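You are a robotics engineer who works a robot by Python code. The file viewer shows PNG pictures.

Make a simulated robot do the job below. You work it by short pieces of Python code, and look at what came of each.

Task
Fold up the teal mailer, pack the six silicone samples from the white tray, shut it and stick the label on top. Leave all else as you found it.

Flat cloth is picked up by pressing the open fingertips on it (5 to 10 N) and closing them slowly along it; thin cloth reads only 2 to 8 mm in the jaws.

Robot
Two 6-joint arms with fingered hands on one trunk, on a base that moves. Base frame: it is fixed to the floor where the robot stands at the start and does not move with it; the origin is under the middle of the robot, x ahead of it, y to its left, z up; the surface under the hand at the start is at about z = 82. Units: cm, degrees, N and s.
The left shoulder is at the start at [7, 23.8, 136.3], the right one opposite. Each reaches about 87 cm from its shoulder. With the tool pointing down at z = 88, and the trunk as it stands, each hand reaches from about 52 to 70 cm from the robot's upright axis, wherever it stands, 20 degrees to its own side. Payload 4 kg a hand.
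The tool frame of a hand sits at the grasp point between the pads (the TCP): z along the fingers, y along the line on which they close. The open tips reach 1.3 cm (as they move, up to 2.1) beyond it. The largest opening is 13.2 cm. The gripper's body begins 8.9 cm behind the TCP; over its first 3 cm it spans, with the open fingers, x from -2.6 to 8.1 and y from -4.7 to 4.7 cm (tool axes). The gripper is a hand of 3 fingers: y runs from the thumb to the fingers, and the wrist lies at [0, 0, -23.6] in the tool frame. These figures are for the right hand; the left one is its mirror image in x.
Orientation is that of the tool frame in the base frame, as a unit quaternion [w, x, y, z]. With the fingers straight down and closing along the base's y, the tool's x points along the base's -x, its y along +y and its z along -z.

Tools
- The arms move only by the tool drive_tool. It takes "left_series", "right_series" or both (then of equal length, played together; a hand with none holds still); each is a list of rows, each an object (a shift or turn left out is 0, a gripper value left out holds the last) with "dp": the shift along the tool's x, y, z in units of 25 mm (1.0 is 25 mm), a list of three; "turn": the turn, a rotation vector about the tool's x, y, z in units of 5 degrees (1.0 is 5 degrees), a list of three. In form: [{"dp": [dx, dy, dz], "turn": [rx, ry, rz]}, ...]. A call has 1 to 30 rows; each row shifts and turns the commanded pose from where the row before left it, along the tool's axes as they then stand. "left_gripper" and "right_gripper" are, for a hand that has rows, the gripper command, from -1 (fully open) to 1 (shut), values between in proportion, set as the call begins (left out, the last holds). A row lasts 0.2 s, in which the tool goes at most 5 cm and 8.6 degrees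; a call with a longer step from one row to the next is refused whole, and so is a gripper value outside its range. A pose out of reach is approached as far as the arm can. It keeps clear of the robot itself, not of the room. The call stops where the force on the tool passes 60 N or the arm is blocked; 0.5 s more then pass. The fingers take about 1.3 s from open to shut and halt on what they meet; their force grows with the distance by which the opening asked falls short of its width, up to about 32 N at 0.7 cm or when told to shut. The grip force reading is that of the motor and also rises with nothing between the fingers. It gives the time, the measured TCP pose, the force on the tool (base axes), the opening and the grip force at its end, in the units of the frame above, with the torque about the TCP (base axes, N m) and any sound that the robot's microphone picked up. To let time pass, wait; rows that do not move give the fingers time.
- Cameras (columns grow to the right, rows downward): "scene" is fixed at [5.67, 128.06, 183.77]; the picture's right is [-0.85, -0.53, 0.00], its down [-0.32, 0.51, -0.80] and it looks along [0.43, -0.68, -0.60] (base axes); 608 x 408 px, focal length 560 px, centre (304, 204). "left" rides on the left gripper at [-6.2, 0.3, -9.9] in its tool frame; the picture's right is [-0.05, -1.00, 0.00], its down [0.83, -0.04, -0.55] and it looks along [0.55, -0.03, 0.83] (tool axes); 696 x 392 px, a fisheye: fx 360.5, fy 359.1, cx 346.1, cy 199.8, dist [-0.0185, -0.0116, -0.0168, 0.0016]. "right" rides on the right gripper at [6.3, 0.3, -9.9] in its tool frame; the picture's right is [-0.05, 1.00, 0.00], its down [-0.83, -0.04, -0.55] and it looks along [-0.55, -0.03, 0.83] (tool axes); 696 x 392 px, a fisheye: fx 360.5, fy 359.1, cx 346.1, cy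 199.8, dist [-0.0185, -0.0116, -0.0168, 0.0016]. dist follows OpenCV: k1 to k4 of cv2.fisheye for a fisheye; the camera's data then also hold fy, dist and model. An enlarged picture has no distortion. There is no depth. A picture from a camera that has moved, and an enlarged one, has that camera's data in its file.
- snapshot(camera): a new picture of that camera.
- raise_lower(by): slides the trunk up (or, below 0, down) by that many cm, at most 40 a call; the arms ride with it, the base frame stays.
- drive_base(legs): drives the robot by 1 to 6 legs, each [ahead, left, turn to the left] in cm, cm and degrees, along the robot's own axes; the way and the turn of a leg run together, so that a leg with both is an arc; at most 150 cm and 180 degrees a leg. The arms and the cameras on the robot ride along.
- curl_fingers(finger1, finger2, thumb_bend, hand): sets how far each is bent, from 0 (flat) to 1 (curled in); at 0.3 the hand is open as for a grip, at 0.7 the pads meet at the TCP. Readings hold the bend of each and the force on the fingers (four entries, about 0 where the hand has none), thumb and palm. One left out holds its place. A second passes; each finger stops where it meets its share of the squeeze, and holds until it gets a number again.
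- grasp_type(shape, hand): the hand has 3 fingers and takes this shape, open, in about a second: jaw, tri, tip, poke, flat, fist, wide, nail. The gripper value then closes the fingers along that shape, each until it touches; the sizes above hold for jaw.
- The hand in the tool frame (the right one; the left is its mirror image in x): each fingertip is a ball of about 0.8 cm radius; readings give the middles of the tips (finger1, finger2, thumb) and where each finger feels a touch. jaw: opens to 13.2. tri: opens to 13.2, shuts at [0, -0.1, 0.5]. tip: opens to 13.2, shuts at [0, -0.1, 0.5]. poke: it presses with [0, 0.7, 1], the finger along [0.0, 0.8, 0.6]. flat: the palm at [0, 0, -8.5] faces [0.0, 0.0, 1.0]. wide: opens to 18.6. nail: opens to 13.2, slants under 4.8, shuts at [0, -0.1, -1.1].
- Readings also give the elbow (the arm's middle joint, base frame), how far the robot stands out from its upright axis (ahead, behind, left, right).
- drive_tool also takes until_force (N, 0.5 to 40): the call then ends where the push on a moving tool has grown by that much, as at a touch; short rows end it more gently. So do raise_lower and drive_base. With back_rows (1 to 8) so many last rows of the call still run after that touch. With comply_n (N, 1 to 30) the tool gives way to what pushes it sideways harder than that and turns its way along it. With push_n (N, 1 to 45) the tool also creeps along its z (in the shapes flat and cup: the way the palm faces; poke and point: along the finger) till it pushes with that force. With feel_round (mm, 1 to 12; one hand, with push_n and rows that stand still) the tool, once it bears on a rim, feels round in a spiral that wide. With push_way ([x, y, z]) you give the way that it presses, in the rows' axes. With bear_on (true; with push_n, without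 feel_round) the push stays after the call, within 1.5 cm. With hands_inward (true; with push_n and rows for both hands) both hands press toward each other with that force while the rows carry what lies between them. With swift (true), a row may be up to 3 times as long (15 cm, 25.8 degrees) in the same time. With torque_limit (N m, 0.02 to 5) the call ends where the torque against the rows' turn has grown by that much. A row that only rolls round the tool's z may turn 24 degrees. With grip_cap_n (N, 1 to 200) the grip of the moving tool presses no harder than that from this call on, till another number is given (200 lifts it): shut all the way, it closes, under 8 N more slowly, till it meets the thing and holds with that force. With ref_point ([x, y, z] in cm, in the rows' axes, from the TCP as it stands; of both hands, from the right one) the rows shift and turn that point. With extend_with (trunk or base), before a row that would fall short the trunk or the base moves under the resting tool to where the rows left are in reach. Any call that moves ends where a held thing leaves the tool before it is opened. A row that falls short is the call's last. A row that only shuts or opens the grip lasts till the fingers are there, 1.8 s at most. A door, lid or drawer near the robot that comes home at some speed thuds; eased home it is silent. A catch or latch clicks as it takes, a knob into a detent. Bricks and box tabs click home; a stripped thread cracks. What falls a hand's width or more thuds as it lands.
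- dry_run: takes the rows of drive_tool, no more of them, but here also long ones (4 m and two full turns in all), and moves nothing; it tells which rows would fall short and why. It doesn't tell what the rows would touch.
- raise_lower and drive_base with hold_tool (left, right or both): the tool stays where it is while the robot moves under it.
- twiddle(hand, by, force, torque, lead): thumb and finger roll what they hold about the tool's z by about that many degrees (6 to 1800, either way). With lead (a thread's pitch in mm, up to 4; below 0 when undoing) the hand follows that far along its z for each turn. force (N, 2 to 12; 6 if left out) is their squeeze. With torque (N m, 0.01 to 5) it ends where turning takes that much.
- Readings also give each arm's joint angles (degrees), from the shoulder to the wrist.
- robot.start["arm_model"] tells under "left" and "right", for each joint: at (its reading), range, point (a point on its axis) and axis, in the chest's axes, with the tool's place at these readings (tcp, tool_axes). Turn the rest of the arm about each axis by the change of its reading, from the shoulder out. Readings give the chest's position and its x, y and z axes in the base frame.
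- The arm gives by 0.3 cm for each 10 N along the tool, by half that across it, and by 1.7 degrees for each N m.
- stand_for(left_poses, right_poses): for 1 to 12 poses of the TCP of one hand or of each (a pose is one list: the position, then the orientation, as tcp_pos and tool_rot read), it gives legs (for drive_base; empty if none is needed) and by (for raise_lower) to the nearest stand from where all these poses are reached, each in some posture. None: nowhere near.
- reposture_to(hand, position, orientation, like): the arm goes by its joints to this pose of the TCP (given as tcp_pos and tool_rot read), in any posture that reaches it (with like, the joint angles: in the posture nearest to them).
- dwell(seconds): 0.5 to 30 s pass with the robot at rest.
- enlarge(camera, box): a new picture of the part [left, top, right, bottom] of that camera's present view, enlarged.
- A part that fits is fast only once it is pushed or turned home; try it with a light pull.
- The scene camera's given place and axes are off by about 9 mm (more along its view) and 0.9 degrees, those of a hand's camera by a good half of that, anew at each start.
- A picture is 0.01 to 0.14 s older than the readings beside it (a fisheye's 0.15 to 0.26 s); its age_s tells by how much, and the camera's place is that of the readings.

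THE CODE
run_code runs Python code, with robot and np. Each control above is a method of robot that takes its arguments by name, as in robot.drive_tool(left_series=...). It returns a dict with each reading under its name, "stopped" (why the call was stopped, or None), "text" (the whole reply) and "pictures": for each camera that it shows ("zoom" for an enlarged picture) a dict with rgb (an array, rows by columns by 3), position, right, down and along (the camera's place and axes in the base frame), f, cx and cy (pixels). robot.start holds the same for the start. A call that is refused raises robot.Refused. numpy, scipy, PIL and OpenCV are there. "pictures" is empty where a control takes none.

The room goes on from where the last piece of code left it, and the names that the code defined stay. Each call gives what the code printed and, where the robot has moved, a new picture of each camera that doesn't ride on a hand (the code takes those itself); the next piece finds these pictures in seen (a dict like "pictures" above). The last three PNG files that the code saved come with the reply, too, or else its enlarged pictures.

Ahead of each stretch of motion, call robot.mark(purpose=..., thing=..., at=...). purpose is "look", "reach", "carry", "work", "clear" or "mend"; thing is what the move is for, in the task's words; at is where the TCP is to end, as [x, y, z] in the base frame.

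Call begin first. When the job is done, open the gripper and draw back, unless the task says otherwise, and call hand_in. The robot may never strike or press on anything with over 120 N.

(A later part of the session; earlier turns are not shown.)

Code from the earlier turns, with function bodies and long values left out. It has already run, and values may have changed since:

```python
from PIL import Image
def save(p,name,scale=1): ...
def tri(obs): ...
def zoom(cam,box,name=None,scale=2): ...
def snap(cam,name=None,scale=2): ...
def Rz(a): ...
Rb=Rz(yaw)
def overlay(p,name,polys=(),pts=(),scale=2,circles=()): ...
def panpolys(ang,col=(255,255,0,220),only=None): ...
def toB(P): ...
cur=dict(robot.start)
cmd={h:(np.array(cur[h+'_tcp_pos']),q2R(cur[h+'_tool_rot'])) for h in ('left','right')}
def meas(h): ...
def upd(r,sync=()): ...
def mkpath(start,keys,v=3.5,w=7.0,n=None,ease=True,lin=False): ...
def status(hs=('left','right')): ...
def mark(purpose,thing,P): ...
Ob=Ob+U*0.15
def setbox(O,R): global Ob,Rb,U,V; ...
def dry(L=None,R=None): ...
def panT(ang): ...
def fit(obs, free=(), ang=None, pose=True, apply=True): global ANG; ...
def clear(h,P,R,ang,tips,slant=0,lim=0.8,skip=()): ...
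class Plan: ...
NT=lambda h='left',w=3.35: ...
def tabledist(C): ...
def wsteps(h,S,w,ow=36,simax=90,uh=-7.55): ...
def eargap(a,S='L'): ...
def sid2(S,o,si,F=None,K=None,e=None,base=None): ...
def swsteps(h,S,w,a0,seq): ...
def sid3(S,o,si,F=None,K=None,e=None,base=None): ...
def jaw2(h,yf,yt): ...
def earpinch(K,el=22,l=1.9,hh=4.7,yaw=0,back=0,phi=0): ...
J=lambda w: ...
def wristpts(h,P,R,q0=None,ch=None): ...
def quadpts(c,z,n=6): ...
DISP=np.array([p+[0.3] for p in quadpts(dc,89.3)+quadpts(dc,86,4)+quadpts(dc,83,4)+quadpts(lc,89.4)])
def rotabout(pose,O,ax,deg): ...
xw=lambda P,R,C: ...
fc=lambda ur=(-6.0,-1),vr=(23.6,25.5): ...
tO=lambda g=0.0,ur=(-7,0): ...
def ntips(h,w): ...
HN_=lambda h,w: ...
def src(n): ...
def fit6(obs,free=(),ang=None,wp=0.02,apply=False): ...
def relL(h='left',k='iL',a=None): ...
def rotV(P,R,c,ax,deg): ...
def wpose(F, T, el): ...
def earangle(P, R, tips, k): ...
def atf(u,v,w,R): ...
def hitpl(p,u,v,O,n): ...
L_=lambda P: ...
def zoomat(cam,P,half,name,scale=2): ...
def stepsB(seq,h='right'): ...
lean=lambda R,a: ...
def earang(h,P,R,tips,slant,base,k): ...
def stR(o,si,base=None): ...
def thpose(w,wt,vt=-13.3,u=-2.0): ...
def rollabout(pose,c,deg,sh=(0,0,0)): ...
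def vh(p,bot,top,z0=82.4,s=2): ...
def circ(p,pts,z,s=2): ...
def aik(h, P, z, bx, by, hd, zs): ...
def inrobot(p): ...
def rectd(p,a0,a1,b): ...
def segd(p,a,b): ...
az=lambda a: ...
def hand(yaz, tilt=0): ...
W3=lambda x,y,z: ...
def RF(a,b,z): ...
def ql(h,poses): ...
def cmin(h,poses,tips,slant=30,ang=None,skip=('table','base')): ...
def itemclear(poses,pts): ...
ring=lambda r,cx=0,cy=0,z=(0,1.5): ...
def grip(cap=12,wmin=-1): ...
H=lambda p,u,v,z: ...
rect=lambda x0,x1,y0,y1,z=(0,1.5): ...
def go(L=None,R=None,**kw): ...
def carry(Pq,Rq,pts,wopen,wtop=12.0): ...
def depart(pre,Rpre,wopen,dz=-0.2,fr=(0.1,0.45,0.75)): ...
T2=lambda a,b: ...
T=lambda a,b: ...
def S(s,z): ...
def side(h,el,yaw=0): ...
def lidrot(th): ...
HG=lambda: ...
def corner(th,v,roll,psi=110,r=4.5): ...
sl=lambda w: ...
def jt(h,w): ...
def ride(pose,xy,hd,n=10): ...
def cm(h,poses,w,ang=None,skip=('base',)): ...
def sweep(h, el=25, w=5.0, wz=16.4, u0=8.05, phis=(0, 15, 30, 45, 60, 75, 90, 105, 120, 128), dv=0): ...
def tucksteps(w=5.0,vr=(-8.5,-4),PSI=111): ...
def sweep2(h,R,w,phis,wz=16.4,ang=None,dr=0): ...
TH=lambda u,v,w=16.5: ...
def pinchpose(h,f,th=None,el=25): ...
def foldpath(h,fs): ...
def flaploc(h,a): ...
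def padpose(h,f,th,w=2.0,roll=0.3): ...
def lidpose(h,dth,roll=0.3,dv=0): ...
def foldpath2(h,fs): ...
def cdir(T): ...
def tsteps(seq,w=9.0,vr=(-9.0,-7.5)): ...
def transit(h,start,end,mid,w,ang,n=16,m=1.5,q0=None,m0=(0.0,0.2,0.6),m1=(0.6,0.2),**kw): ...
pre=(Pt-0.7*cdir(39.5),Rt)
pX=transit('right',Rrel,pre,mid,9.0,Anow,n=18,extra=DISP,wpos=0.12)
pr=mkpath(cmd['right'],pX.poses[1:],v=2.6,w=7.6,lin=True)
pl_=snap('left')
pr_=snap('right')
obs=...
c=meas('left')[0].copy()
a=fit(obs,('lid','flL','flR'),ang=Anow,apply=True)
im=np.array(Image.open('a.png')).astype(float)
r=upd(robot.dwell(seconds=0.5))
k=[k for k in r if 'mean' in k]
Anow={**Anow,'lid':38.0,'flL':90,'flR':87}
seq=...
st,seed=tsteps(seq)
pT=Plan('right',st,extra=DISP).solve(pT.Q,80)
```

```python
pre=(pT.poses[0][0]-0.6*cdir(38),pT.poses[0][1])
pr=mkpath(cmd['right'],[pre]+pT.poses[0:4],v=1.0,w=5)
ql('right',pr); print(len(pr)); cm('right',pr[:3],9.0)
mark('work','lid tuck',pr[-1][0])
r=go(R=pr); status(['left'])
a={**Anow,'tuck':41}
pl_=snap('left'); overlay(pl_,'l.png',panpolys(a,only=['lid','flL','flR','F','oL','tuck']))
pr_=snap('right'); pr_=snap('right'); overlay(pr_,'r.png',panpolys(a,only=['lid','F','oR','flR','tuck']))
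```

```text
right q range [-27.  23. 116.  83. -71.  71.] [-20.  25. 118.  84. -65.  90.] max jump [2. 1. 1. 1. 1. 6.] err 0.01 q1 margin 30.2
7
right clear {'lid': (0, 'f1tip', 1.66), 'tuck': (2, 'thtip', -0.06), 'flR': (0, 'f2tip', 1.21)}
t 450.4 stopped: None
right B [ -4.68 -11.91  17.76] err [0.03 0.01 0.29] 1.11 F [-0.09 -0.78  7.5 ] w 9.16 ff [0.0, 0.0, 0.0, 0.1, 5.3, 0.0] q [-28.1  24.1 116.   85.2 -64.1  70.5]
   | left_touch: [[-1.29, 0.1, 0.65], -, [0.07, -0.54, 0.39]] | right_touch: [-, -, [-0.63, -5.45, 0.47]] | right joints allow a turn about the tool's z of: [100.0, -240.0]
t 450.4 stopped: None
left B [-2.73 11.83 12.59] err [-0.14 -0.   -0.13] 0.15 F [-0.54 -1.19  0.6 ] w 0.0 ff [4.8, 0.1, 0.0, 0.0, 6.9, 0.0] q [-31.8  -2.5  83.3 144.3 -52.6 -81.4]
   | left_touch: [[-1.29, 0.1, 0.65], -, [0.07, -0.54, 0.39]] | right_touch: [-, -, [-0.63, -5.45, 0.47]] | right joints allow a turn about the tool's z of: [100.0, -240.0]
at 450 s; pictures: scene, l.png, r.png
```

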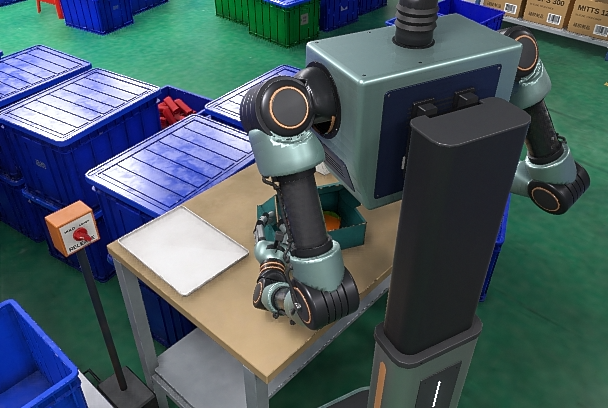

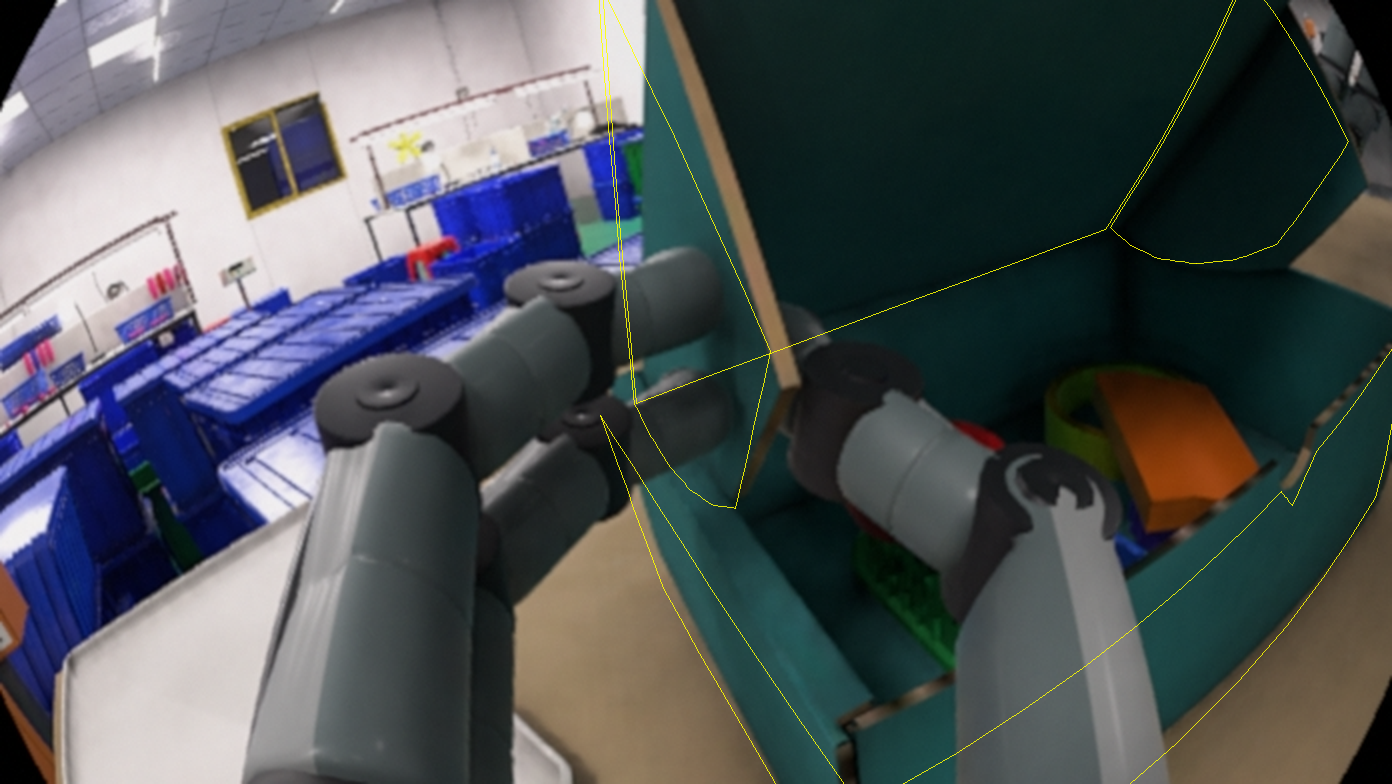

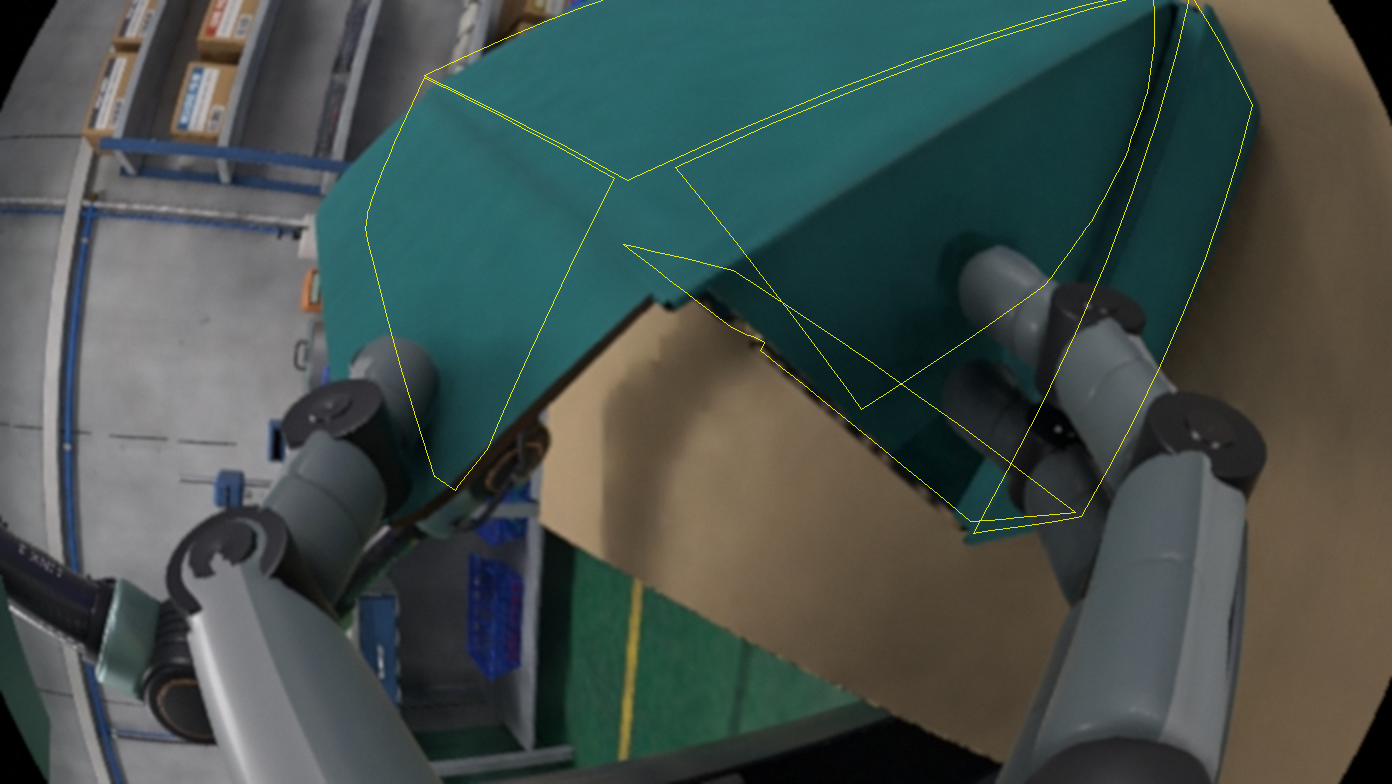

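```python
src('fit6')
pb=zoom('scene',[225,140,385,275],'s.png',2)
save(pl_,'l.png',2); save(pr_,'r.png',2)
print(cur['right_torque'],cur['left_torque'],cur['right_fingertips'])
```

```text
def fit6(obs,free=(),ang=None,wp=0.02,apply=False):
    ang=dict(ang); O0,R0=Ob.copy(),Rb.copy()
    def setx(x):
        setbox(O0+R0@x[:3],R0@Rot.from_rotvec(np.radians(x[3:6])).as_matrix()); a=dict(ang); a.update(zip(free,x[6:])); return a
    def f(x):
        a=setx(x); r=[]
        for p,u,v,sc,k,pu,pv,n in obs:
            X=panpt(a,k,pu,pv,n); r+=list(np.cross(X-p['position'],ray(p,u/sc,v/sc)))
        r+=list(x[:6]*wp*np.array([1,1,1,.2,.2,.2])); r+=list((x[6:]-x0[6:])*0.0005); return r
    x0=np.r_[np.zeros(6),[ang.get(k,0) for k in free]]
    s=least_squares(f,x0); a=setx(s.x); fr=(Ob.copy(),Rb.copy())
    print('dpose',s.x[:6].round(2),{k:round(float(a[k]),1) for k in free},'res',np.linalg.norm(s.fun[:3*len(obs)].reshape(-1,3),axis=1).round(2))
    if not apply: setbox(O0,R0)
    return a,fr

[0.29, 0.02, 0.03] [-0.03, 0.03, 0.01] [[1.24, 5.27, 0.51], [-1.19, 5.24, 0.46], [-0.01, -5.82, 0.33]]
at 450 s; pictures: s.png, l.png, r.png
```

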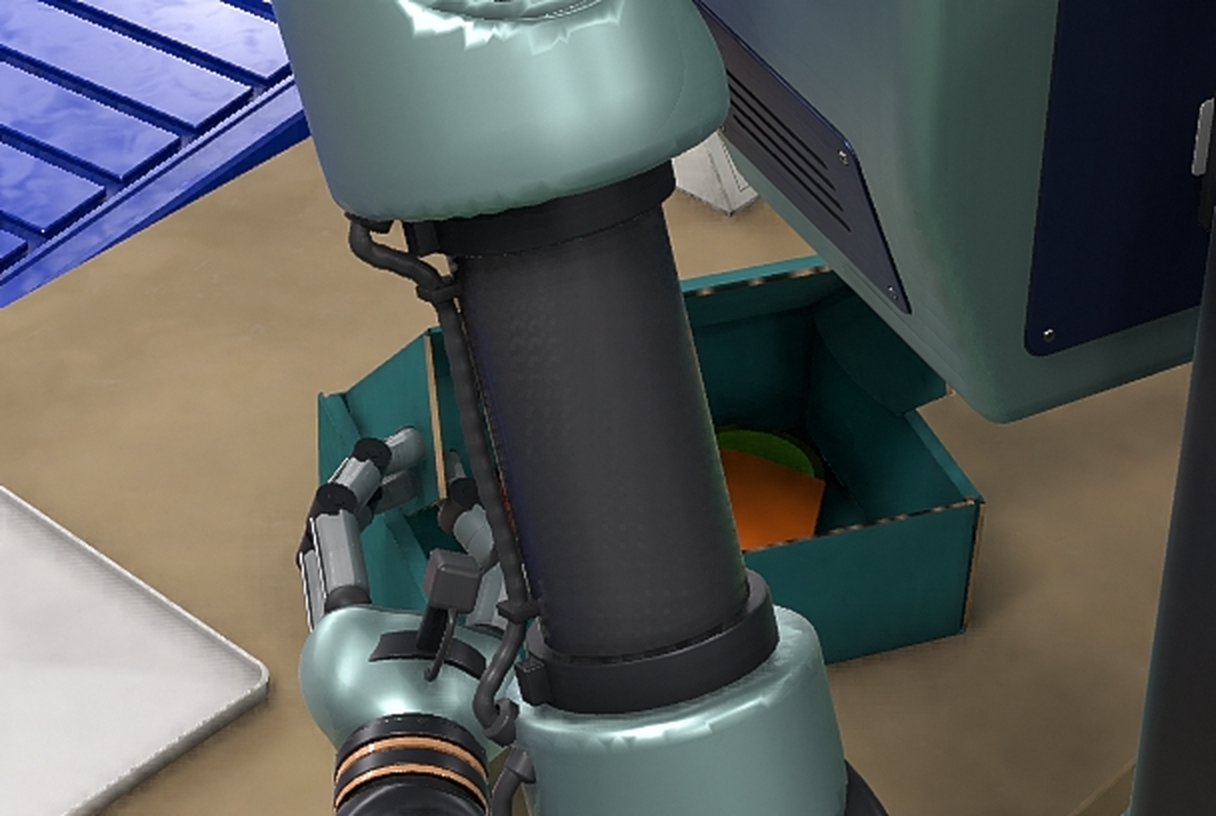

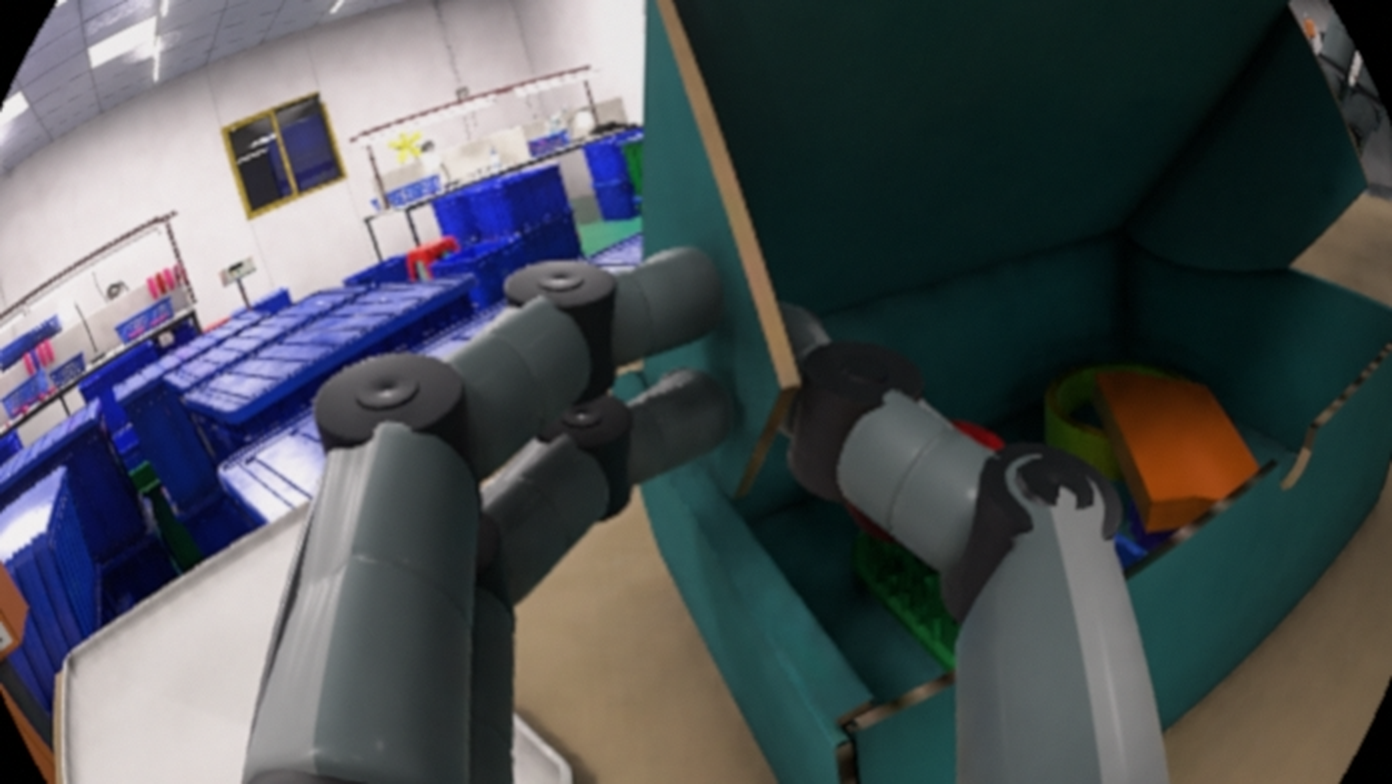

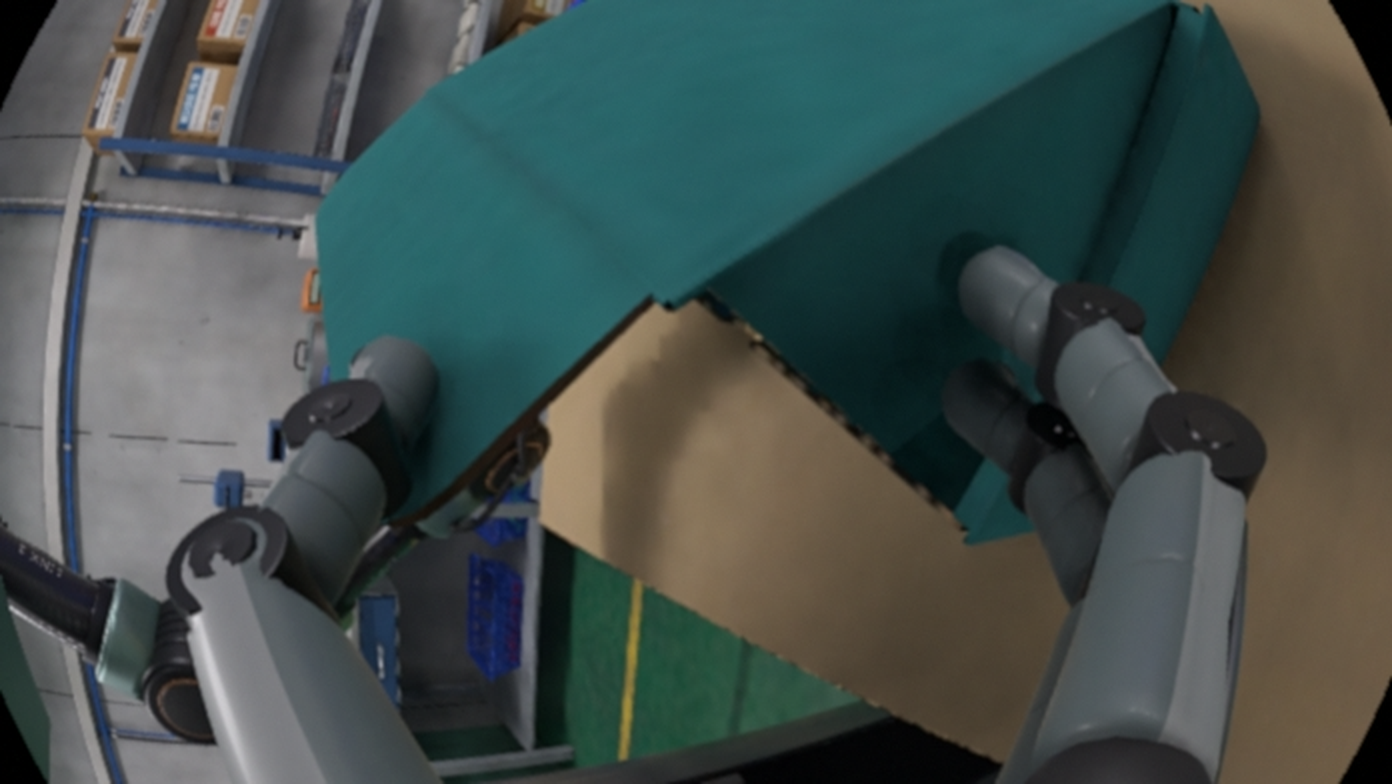

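```python
obs=[(pl_,1367,188,2,'flR',28.5,-17.85,0),(pl_,1291,267,2,'flR',22.4,-17.85,0),(pl_,1122,232,2,'lid',15.75,-11.3,0),(pl_,1290,486,2,'F',-14.5,0,0),(pl_,790,388,2,'flL',28.5,17.85,0),(pl_,739,495,2,'flL',22.4,17.85,0),(pl_,842,722,2,'F',-15.5,12.2,0),
     (pr_,668,305,2,'lid',31.4,-11.45,0),(pr_,893,456,2,'flR',28.5,-17.85,0),(pr_,1175,5,2,'lid',15.75,-11.45,0),(pr_,1259,110,2,'base',8.2,-12.5,-0.1),(pr_,965,543,2,'oR',-8.2,-20.05,-0.1),(pr_,430,92,2,'lid',31.5,11.2,-0.1),(pr_,317,215,2,'tuck',38.1,9.8,-0.1),(pr_,392,522,2,'tuck',37.0,-10.85,0),
     (pb,966,630,2,'base',-8.2,-12.45,-0.1),(pb,984,503,2,'oR',-8.2,-20.05,-0.1),(pb,320,393,2,'oL',8.2,20.05,-0.1),(pb,430,333,2,'lid',30.75,11.4,0),(pb,442,503,2,'flL',28.5,17.85,0),(pb,947,392,2,'flR',28.5,-17.85,0)]
a,fr=fit6(obs,('lid','tuck','flL','flR'),ang={**Anow,'lid':46,'tuck':15})
O_,R_=Ob.copy(),Rb.copy(); setbox(*fr)
overlay(pl_,'l.png',panpolys(a,only=['lid','flL','flR','F','oL','tuck'])); overlay(pr_,'r.png',panpolys(a,only=['lid','F','oR','flR','tuck']))
Pm,Rm=meas('right'); Rk,tk=panT(a)['tuck']; print('touch on tuck',(Rk.T@(Pm+Rm@np.array([-0.63,-5.45,0.47])-tk)).round(2),'F in tuck frame',(Rk.T@np.array(cur['right_wrist_force'])).round(1))
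print(clear('right',Pm,Rm,a,cur['right_fingertips'],20,2.0)); print(clear('left',*meas('left'),a,cur['left_fingertips'],40,2.0))
setbox(O_,R_)
```

```text
dpose [ 0.22 -0.13  0.54  1.8  -0.29 -2.57] {'lid': 44.7, 'tuck': 8.7, 'flL': 89.2, 'flR': 88.5} res [0.23 0.29 0.46 0.02 0.05 0.09 0.27 0.14 0.13 0.2  0.27 0.12 0.09 0.29 0.36 0.24 0.25 0.12 0.17 0.24 0.2 ]
touch on tuck [35.9  -8.49  0.02] F in tuck frame [ 4.4 -0.5 -6.1]
{'tuck': ('thtip', -0.19), 'flR': ('f1tip', 0.96)}
{'F': ('thPIP', 1.32), 'flL': ('thtip', -0.22), 'sL': ('thPIP', 1.58), 'iL': ('thPIP', 1.59)}
at 450 s; pictures: l.png, r.png
```

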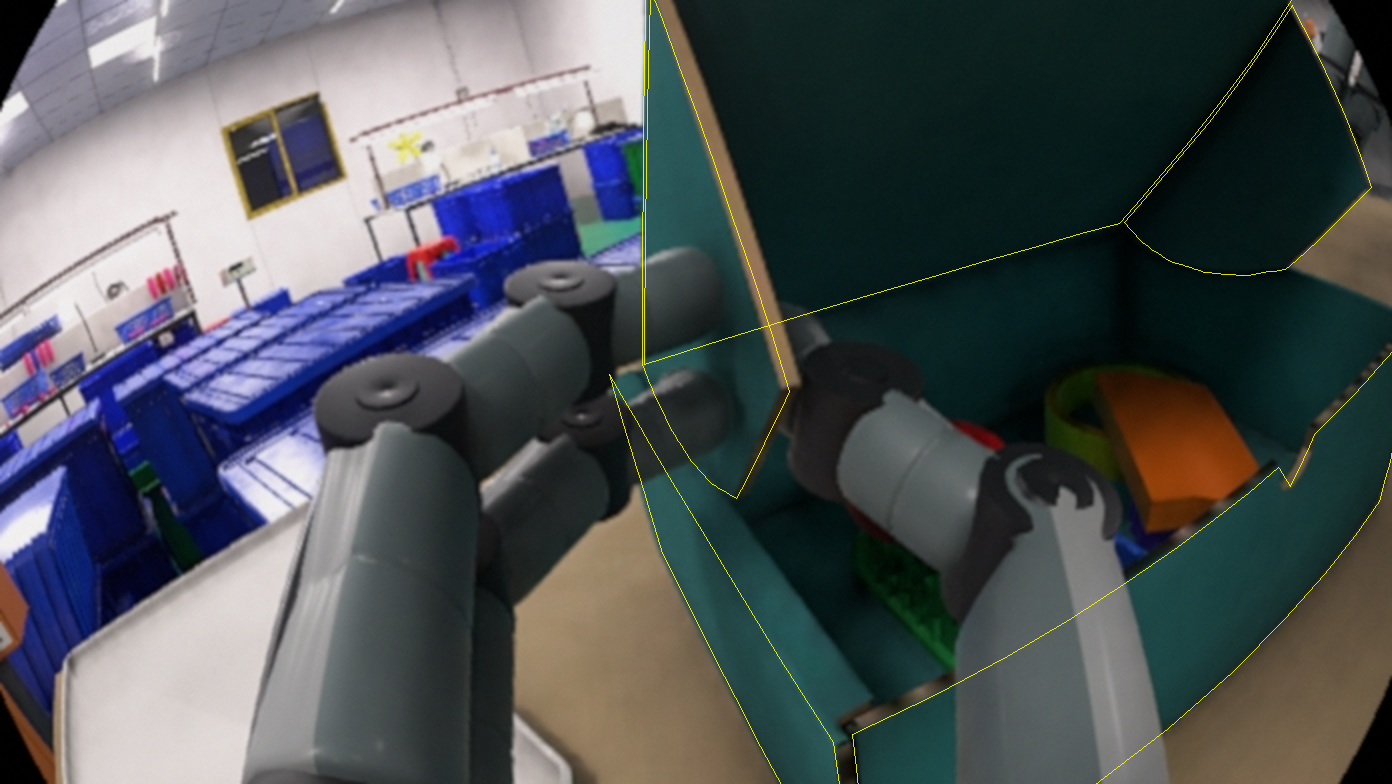

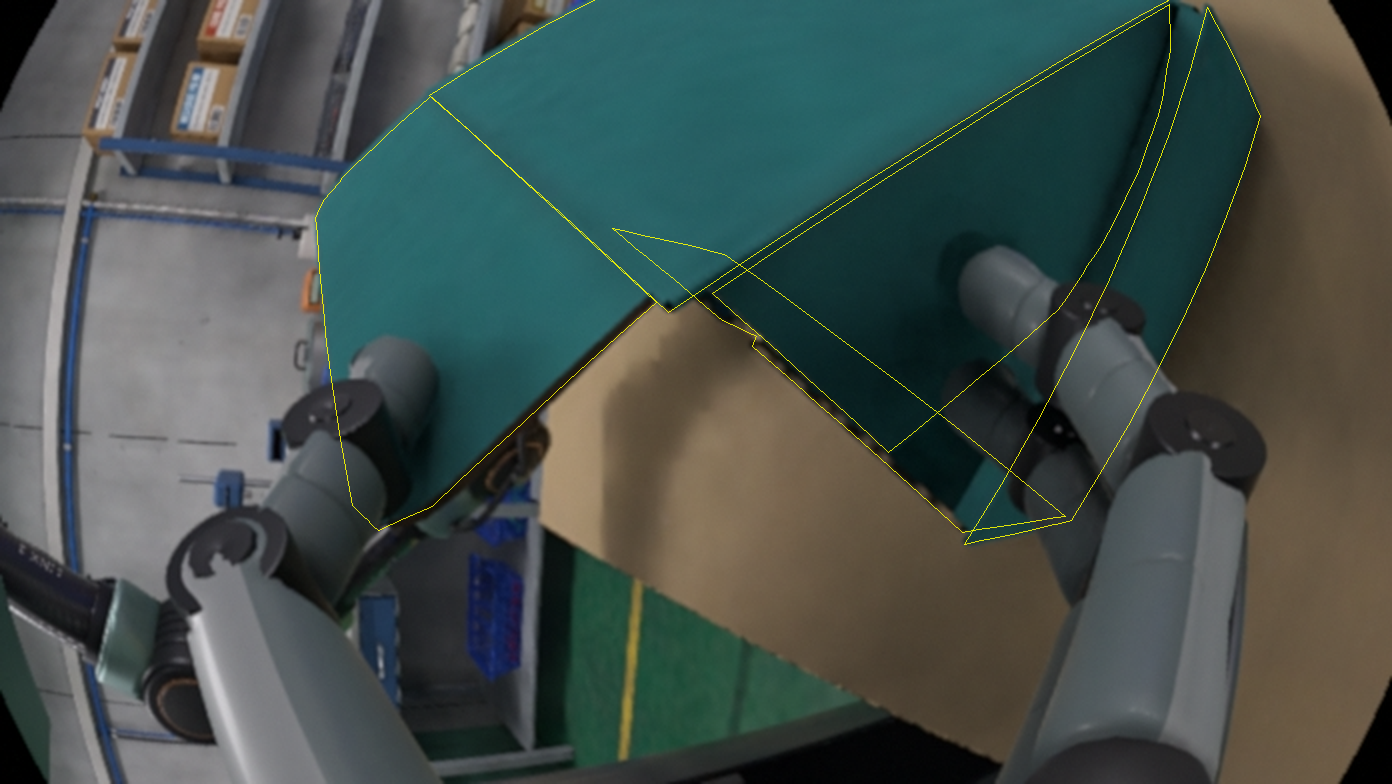

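```python
r=upd(robot.dwell(seconds=0.5))
print({x:(Rb.T@np.array(r[x])).round(2) for x in r if 'mean' in x}); status(); print(Rb.T@np.array(r['left_torque']),Rb.T@np.array(r['right_torque']))
def gam(nm,g=0.55):
    im=np.array(Image.open(nm)).astype(float); Image.fromarray(np.clip(255*(im/255)**g,0,255).astype(np.uint8)).save(nm)
z1=zoom('left',[550,70,696,180],'a.png',1.5); gam('a.png',0.45)
z2=zoom('right',[440,0,640,280],'b.png',1.5); gam('b.png',0.55)
z3=zoom('scene',[225,225,345,335],'c.png',2)
```

```text
{'left_mean force': array([-0.45, -2.2 , -0.09]), 'right_mean force': array([-0.09, -0.15,  6.82])}
t 450.9 stopped: None
left B [-2.73 11.81 12.62] err [-0.14 -0.02 -0.1 ] 0.16 F [-0.31 -2.83  0.2 ] w 0.0 ff [4.4, 0.2, 0.1, 0.0, 7.2, 0.1] q [-31.8  -2.5  83.4 144.3 -52.6 -81.4]
right B [ -4.68 -11.9   17.77] err [0.03 0.02 0.3 ] 1.16 F [-0.6   0.92  7.  ] w 9.08 ff [0.0, 0.0, 0.0, 0.1, 5.5, 0.0] q [-28.1  24.  116.1  85.1 -64.1  70.6]
   | left_mean force: [-1.58, -1.6, -0.09] | left_touch: [[-1.22, -0.02, 0.6], -, [0.12, -0.66, 0.43]] | right_mean force: [-0.16, -0.08, 6.82] | right_touch: [-, -, [-0.62, -5.13, 0.7]]
[-0.03 -0.04 -0.02] [0.2  0.14 0.04]
at 451 s; pictures: scene, a.png, b.png, c.png
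```

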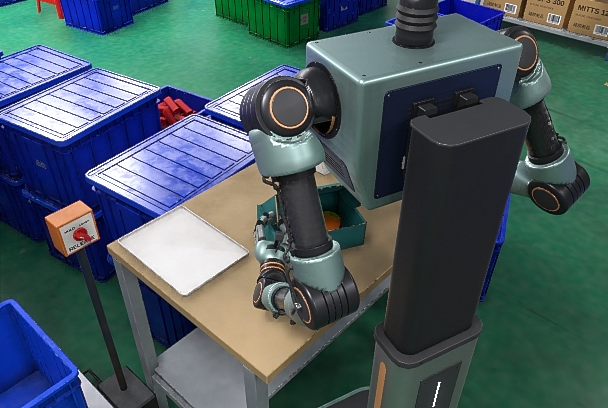

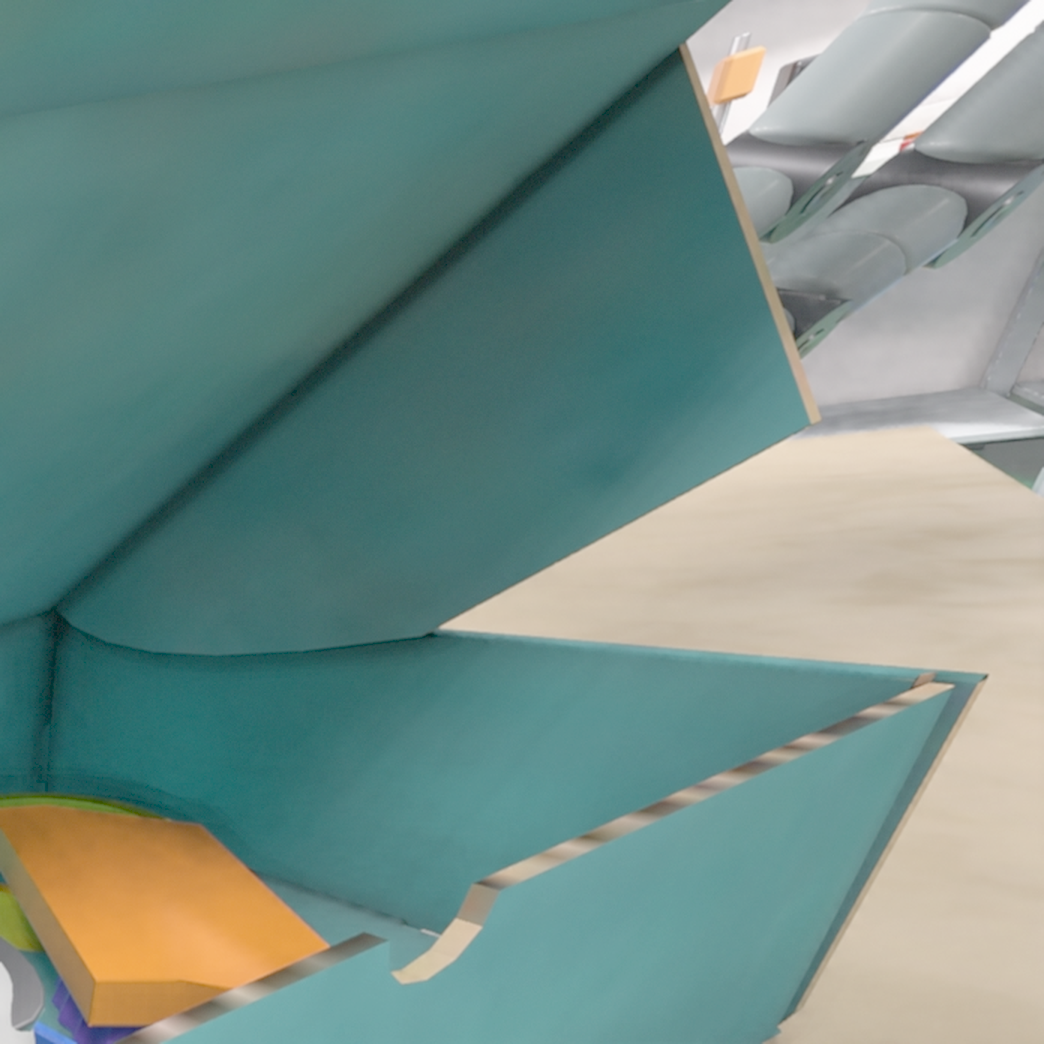

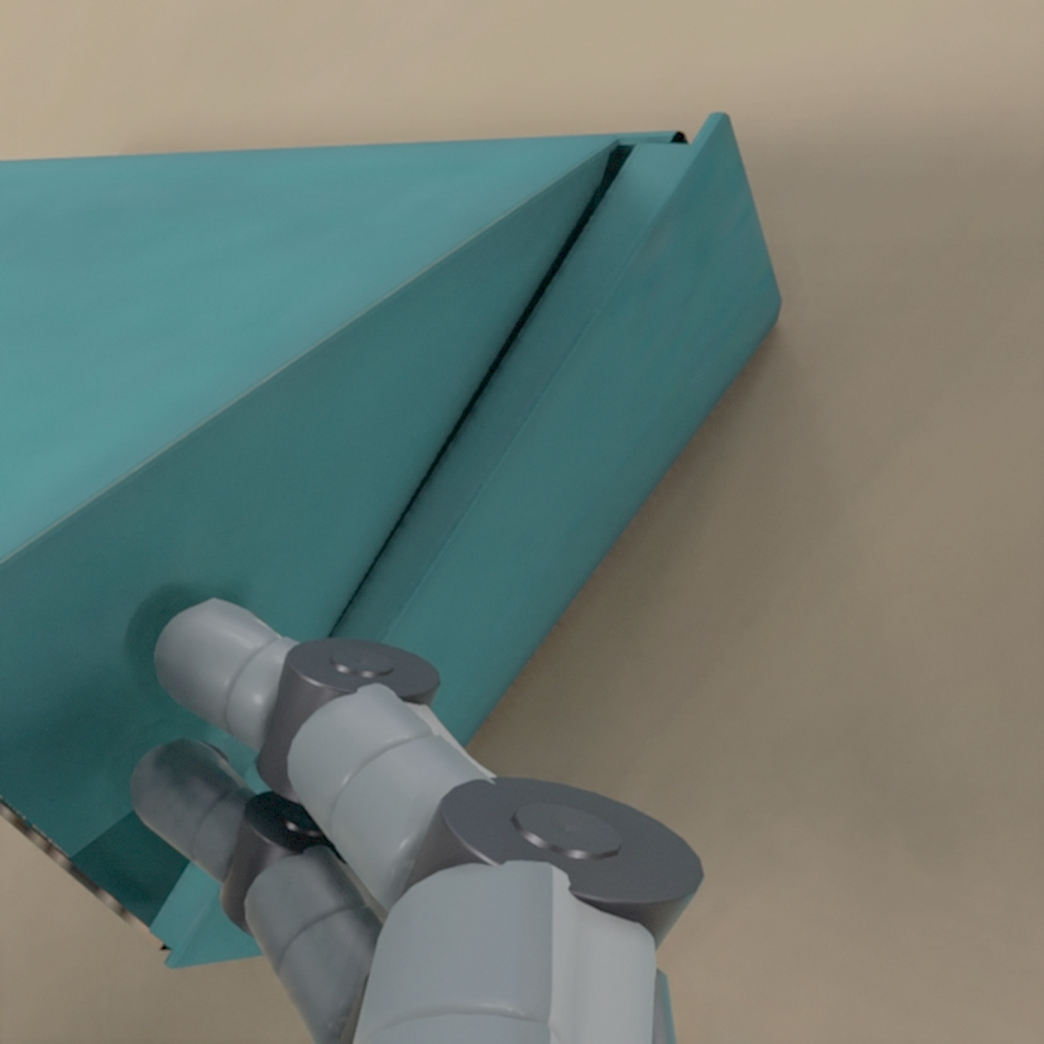

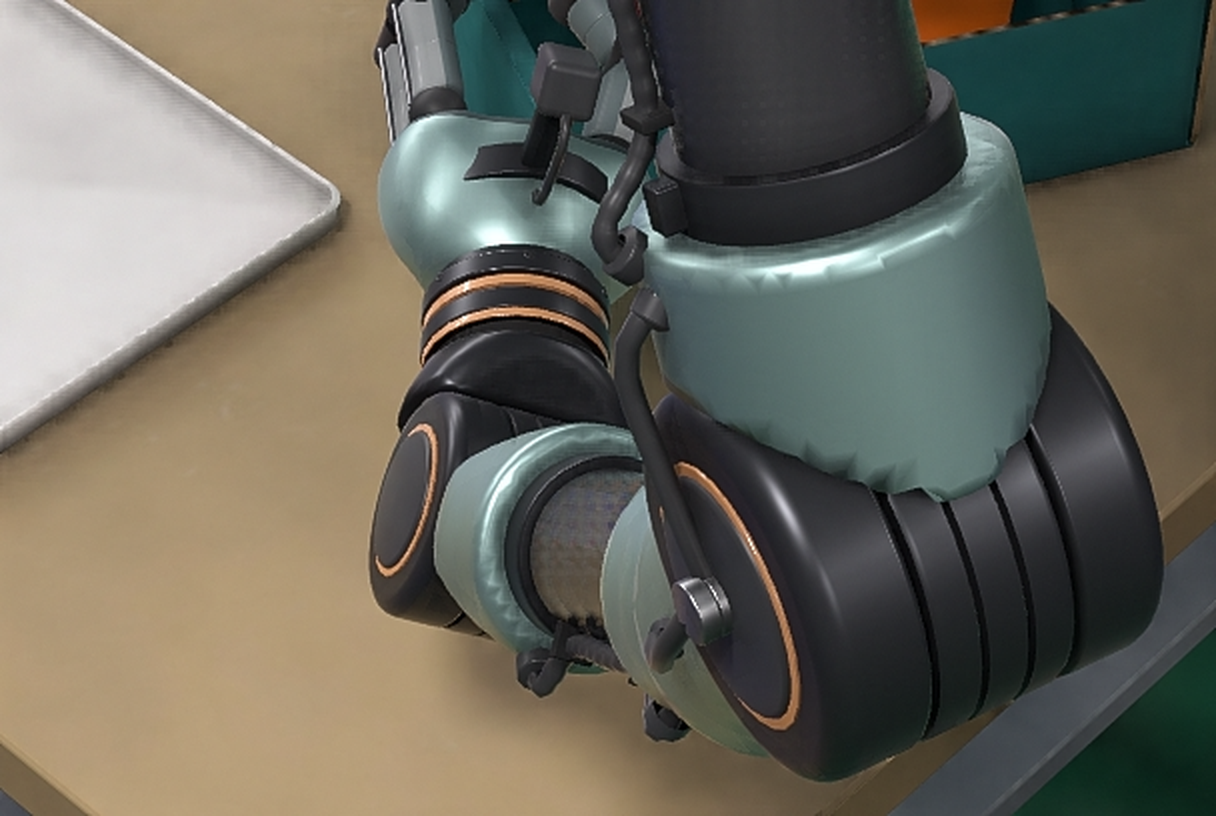

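```python
obs2=obs+[(pl_,613,373,2,'oL',8.2,20.05,-0.1)]
a,fr=fit6(obs2,('lid','tuck','flL','flR','K'),ang={**Anow,'lid':46,'tuck':15})
a2=fit(obs2,('lid','tuck','flL','flR','K'),ang={**Anow,'lid':46,'tuck':15},apply=False)
z1=zoom('left',[280,160,460,392],'a.png',1.5); gam('a.png',0.7)
z3=zoom('scene',[245,180,305,260],'c.png',2)
```

```text
dpose [ 0.34 -0.18  0.48  1.77 -0.18 -2.54] {'lid': 42.3, 'tuck': 9.4, 'flL': 88.6, 'flR': 89.3, 'K': 93.0} res [0.29 0.23 0.36 0.09 0.04 0.14 0.22 0.14 0.21 0.15 0.23 0.19 0.1  0.26 0.33 0.19 0.29 0.13 0.13 0.22 0.2  0.22]
dpose [ 0.59 -0.57 -2.94] {'lid': 37.8, 'tuck': 12.0, 'flL': 89.2, 'flR': 89.7, 'K': 95.8} res [0.44 0.02 0.34 0.39 0.39 0.6  0.36 0.22 0.44 0.27 0.64 0.38 0.53 0.81 0.43 0.09 0.37 0.39 0.52 0.06 0.24 0.73]
at 451 s; pictures: a.png, c.png
```

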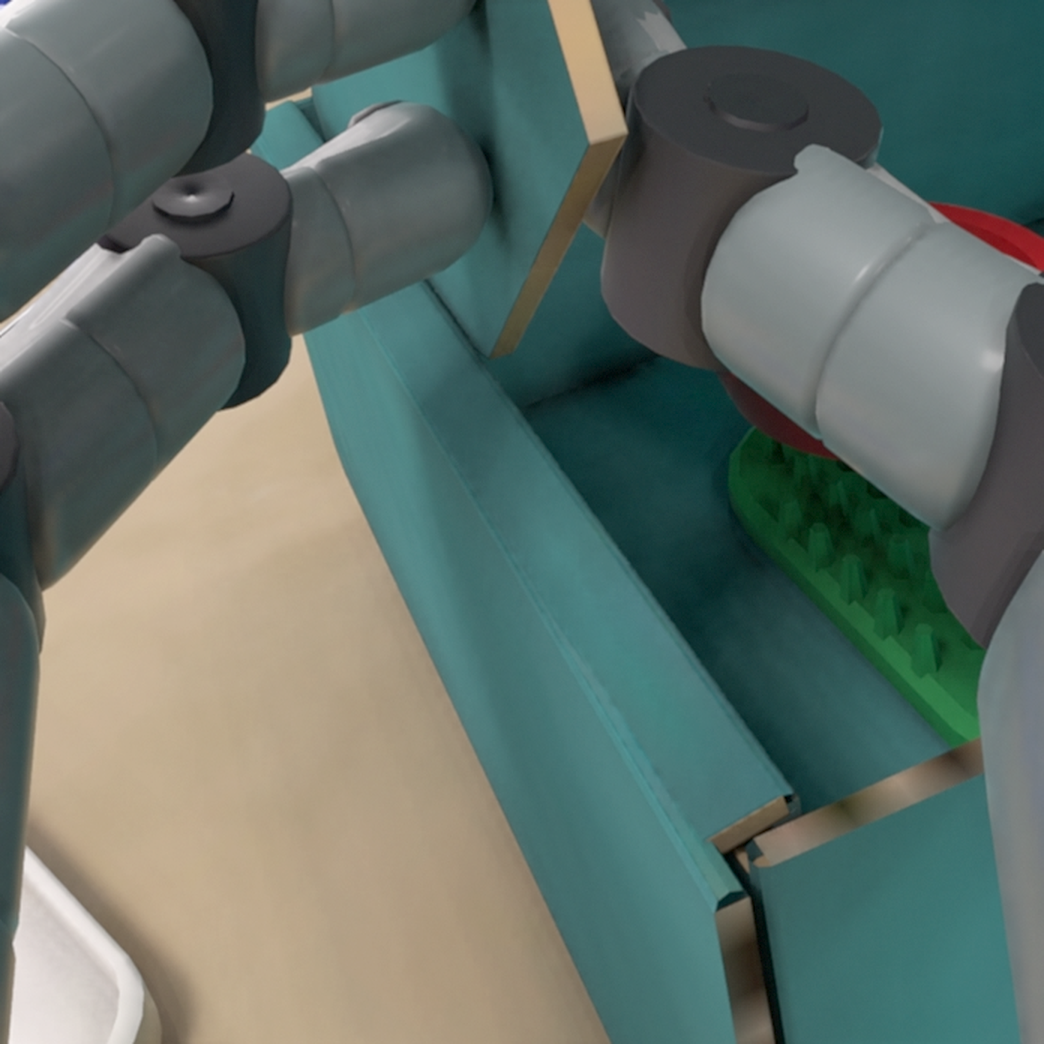

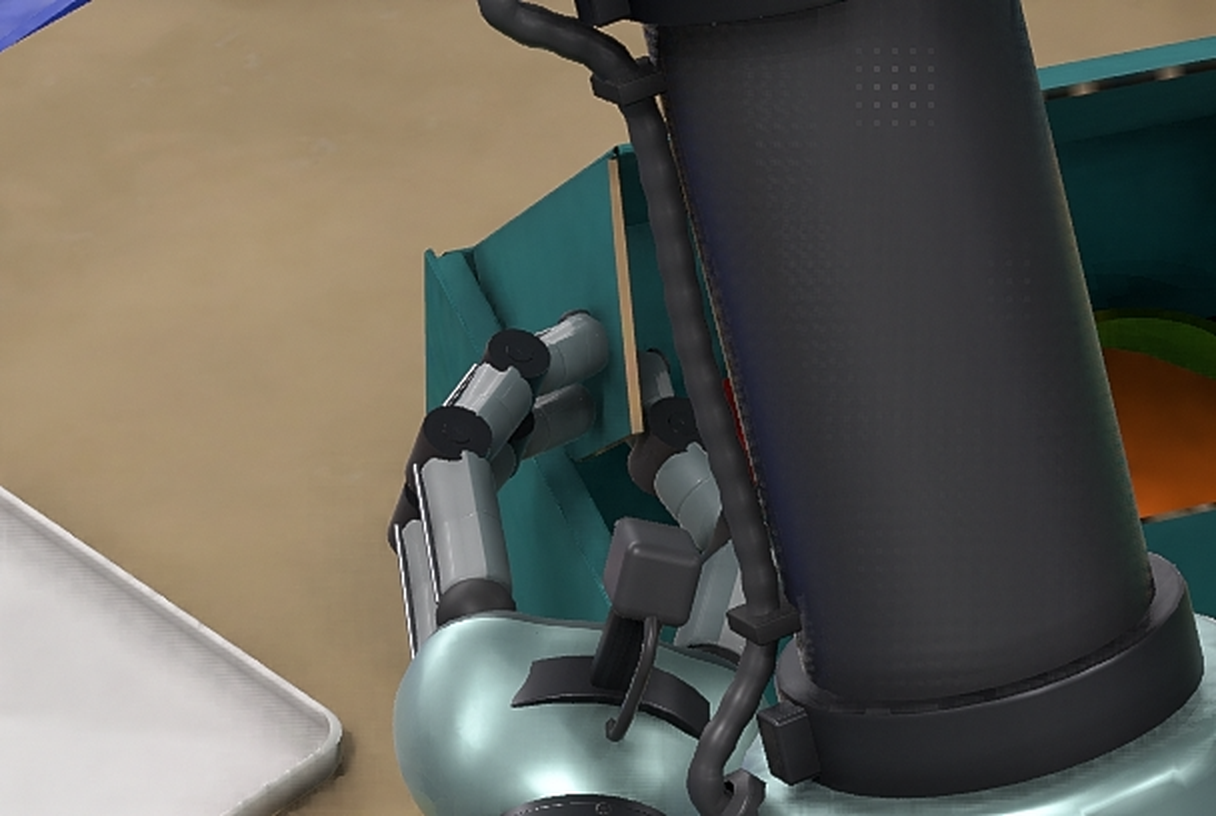

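```python
for n,o in [('back-left top',[(pl_,613/2,373/2),(z3,429/2,250/2)]),('front-right top',[(pr_,965/2,543/2),(pb,984/2,503/2)]),('flL corner',[(pl_,790/2,388/2),(z3,636/2,434/2)]),('flL low corner',[(pl_,739/2,495/2),(z3,575/2,460/2)]),
            ('flR corner',[(pl_,1367/2,188/2),(pb,947/2,392/2),(pr_,893/2,456/2)]),('flR low',[(pl_,1291/2,267/2),(pb,905/2,413/2)])]:
    X_,res=tri(o); print(n,toB(X_).round(2),np.round(res,2))
z1=zoom('left',[380,320,480,392],'a.png',1.0)
print(cur['left_elbow'],cur['text'])
```

```text
back-left top [ 9.16 11.71  8.67] [0.03 0.03]
front-right top [ -8.62 -12.5    7.74] [0. 0.]
flL corner [-5.45 11.46 13.23] [0. 0.]
flL low corner [-0.58 11.24  8.7 ] [0.08 0.08]
flR corner [ -5.99 -11.86  12.16] [0.1  0.11 0.19]
flR low [ -1.97 -12.07   8.13] [0.03 0.03]
[39.1, 69.48, 113.06] time: 450.9
left_tcp_pos: [72.5, 38.9, 94.62]
left_tool_rot: [0.714, 0.385, 0.529, -0.248]
left_wrist_force: [-1.8, -2.2, 0.2]
left_mean force: [-1.58, -1.6, -0.09]
left_torque: [-0.05, -0.02, -0.02]
left_gripper_width: 0.0
left_grasp_force: 5.1
left_shape: jaw
left_bend: [0.71, 0.72, 0.7]
left_finger forces: [4.4, 0.2, 0.1, 0.0, 7.2, 0.1]
left_fingertips: [[-1.22, 0.61, 0.38], [1.2, 0.41, 0.45], [-0.02, -1.19, 0.59]]
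left_touch: [[-1.22, -0.02, 0.6], -, [0.12, -0.66, 0.43]]
left_joint angles: [-31.8, -2.5, 0.0, 83.4, 144.3, -52.6, -81.4]
left_elbow: [39.1, 69.48, 113.06]
right_tcp_pos: [57.91, 20.11, 99.77]
right_tool_rot: [-0.432, 0.834, -0.131, 0.319]
right_wrist_force: [0.0, 1.1, 7.0]
right_mean force: [-0.16, -0.08, 6.82]
right_torque: [0.25, 0.01, 0.04]
right_gripper_width: 9.08
right_grasp_force: 0.0
right_shape: jaw
right_bend: [0.43, 0.43, 0.43]
right_finger forces: [0.0, 0.0, 0.0, 0.1, 5.5, 0.0]
right_fingertips: [[1.24, 5.27, 0.51], [-1.19, 5.24, 0.46], [-0.02, -5.37, 0.36]]
right_touch: [-, -, [-0.62, -5.13, 0.7]]
right_joint angles: [-28.1, 24.0, 0.0, 116.1, 85.1, -64.1, 70.6]
right_elbow: [13.47, 15.62, 114.78]
trunk travel left (down, up): [-86.6, 7.4]
robot x, y, heading: [35.03, 46.28, -28.6]
stands out: [38.4, 26.2, 29.4, 43.6]
chest position: [34.75, 46.28, 141.96]
chest axes: [[0.876, -0.4824, 0.0], [0.4824, 0.876, 0.0007], [-0.0003, -0.0006, 1.0]]
at 451 s; pictures: a.png
```

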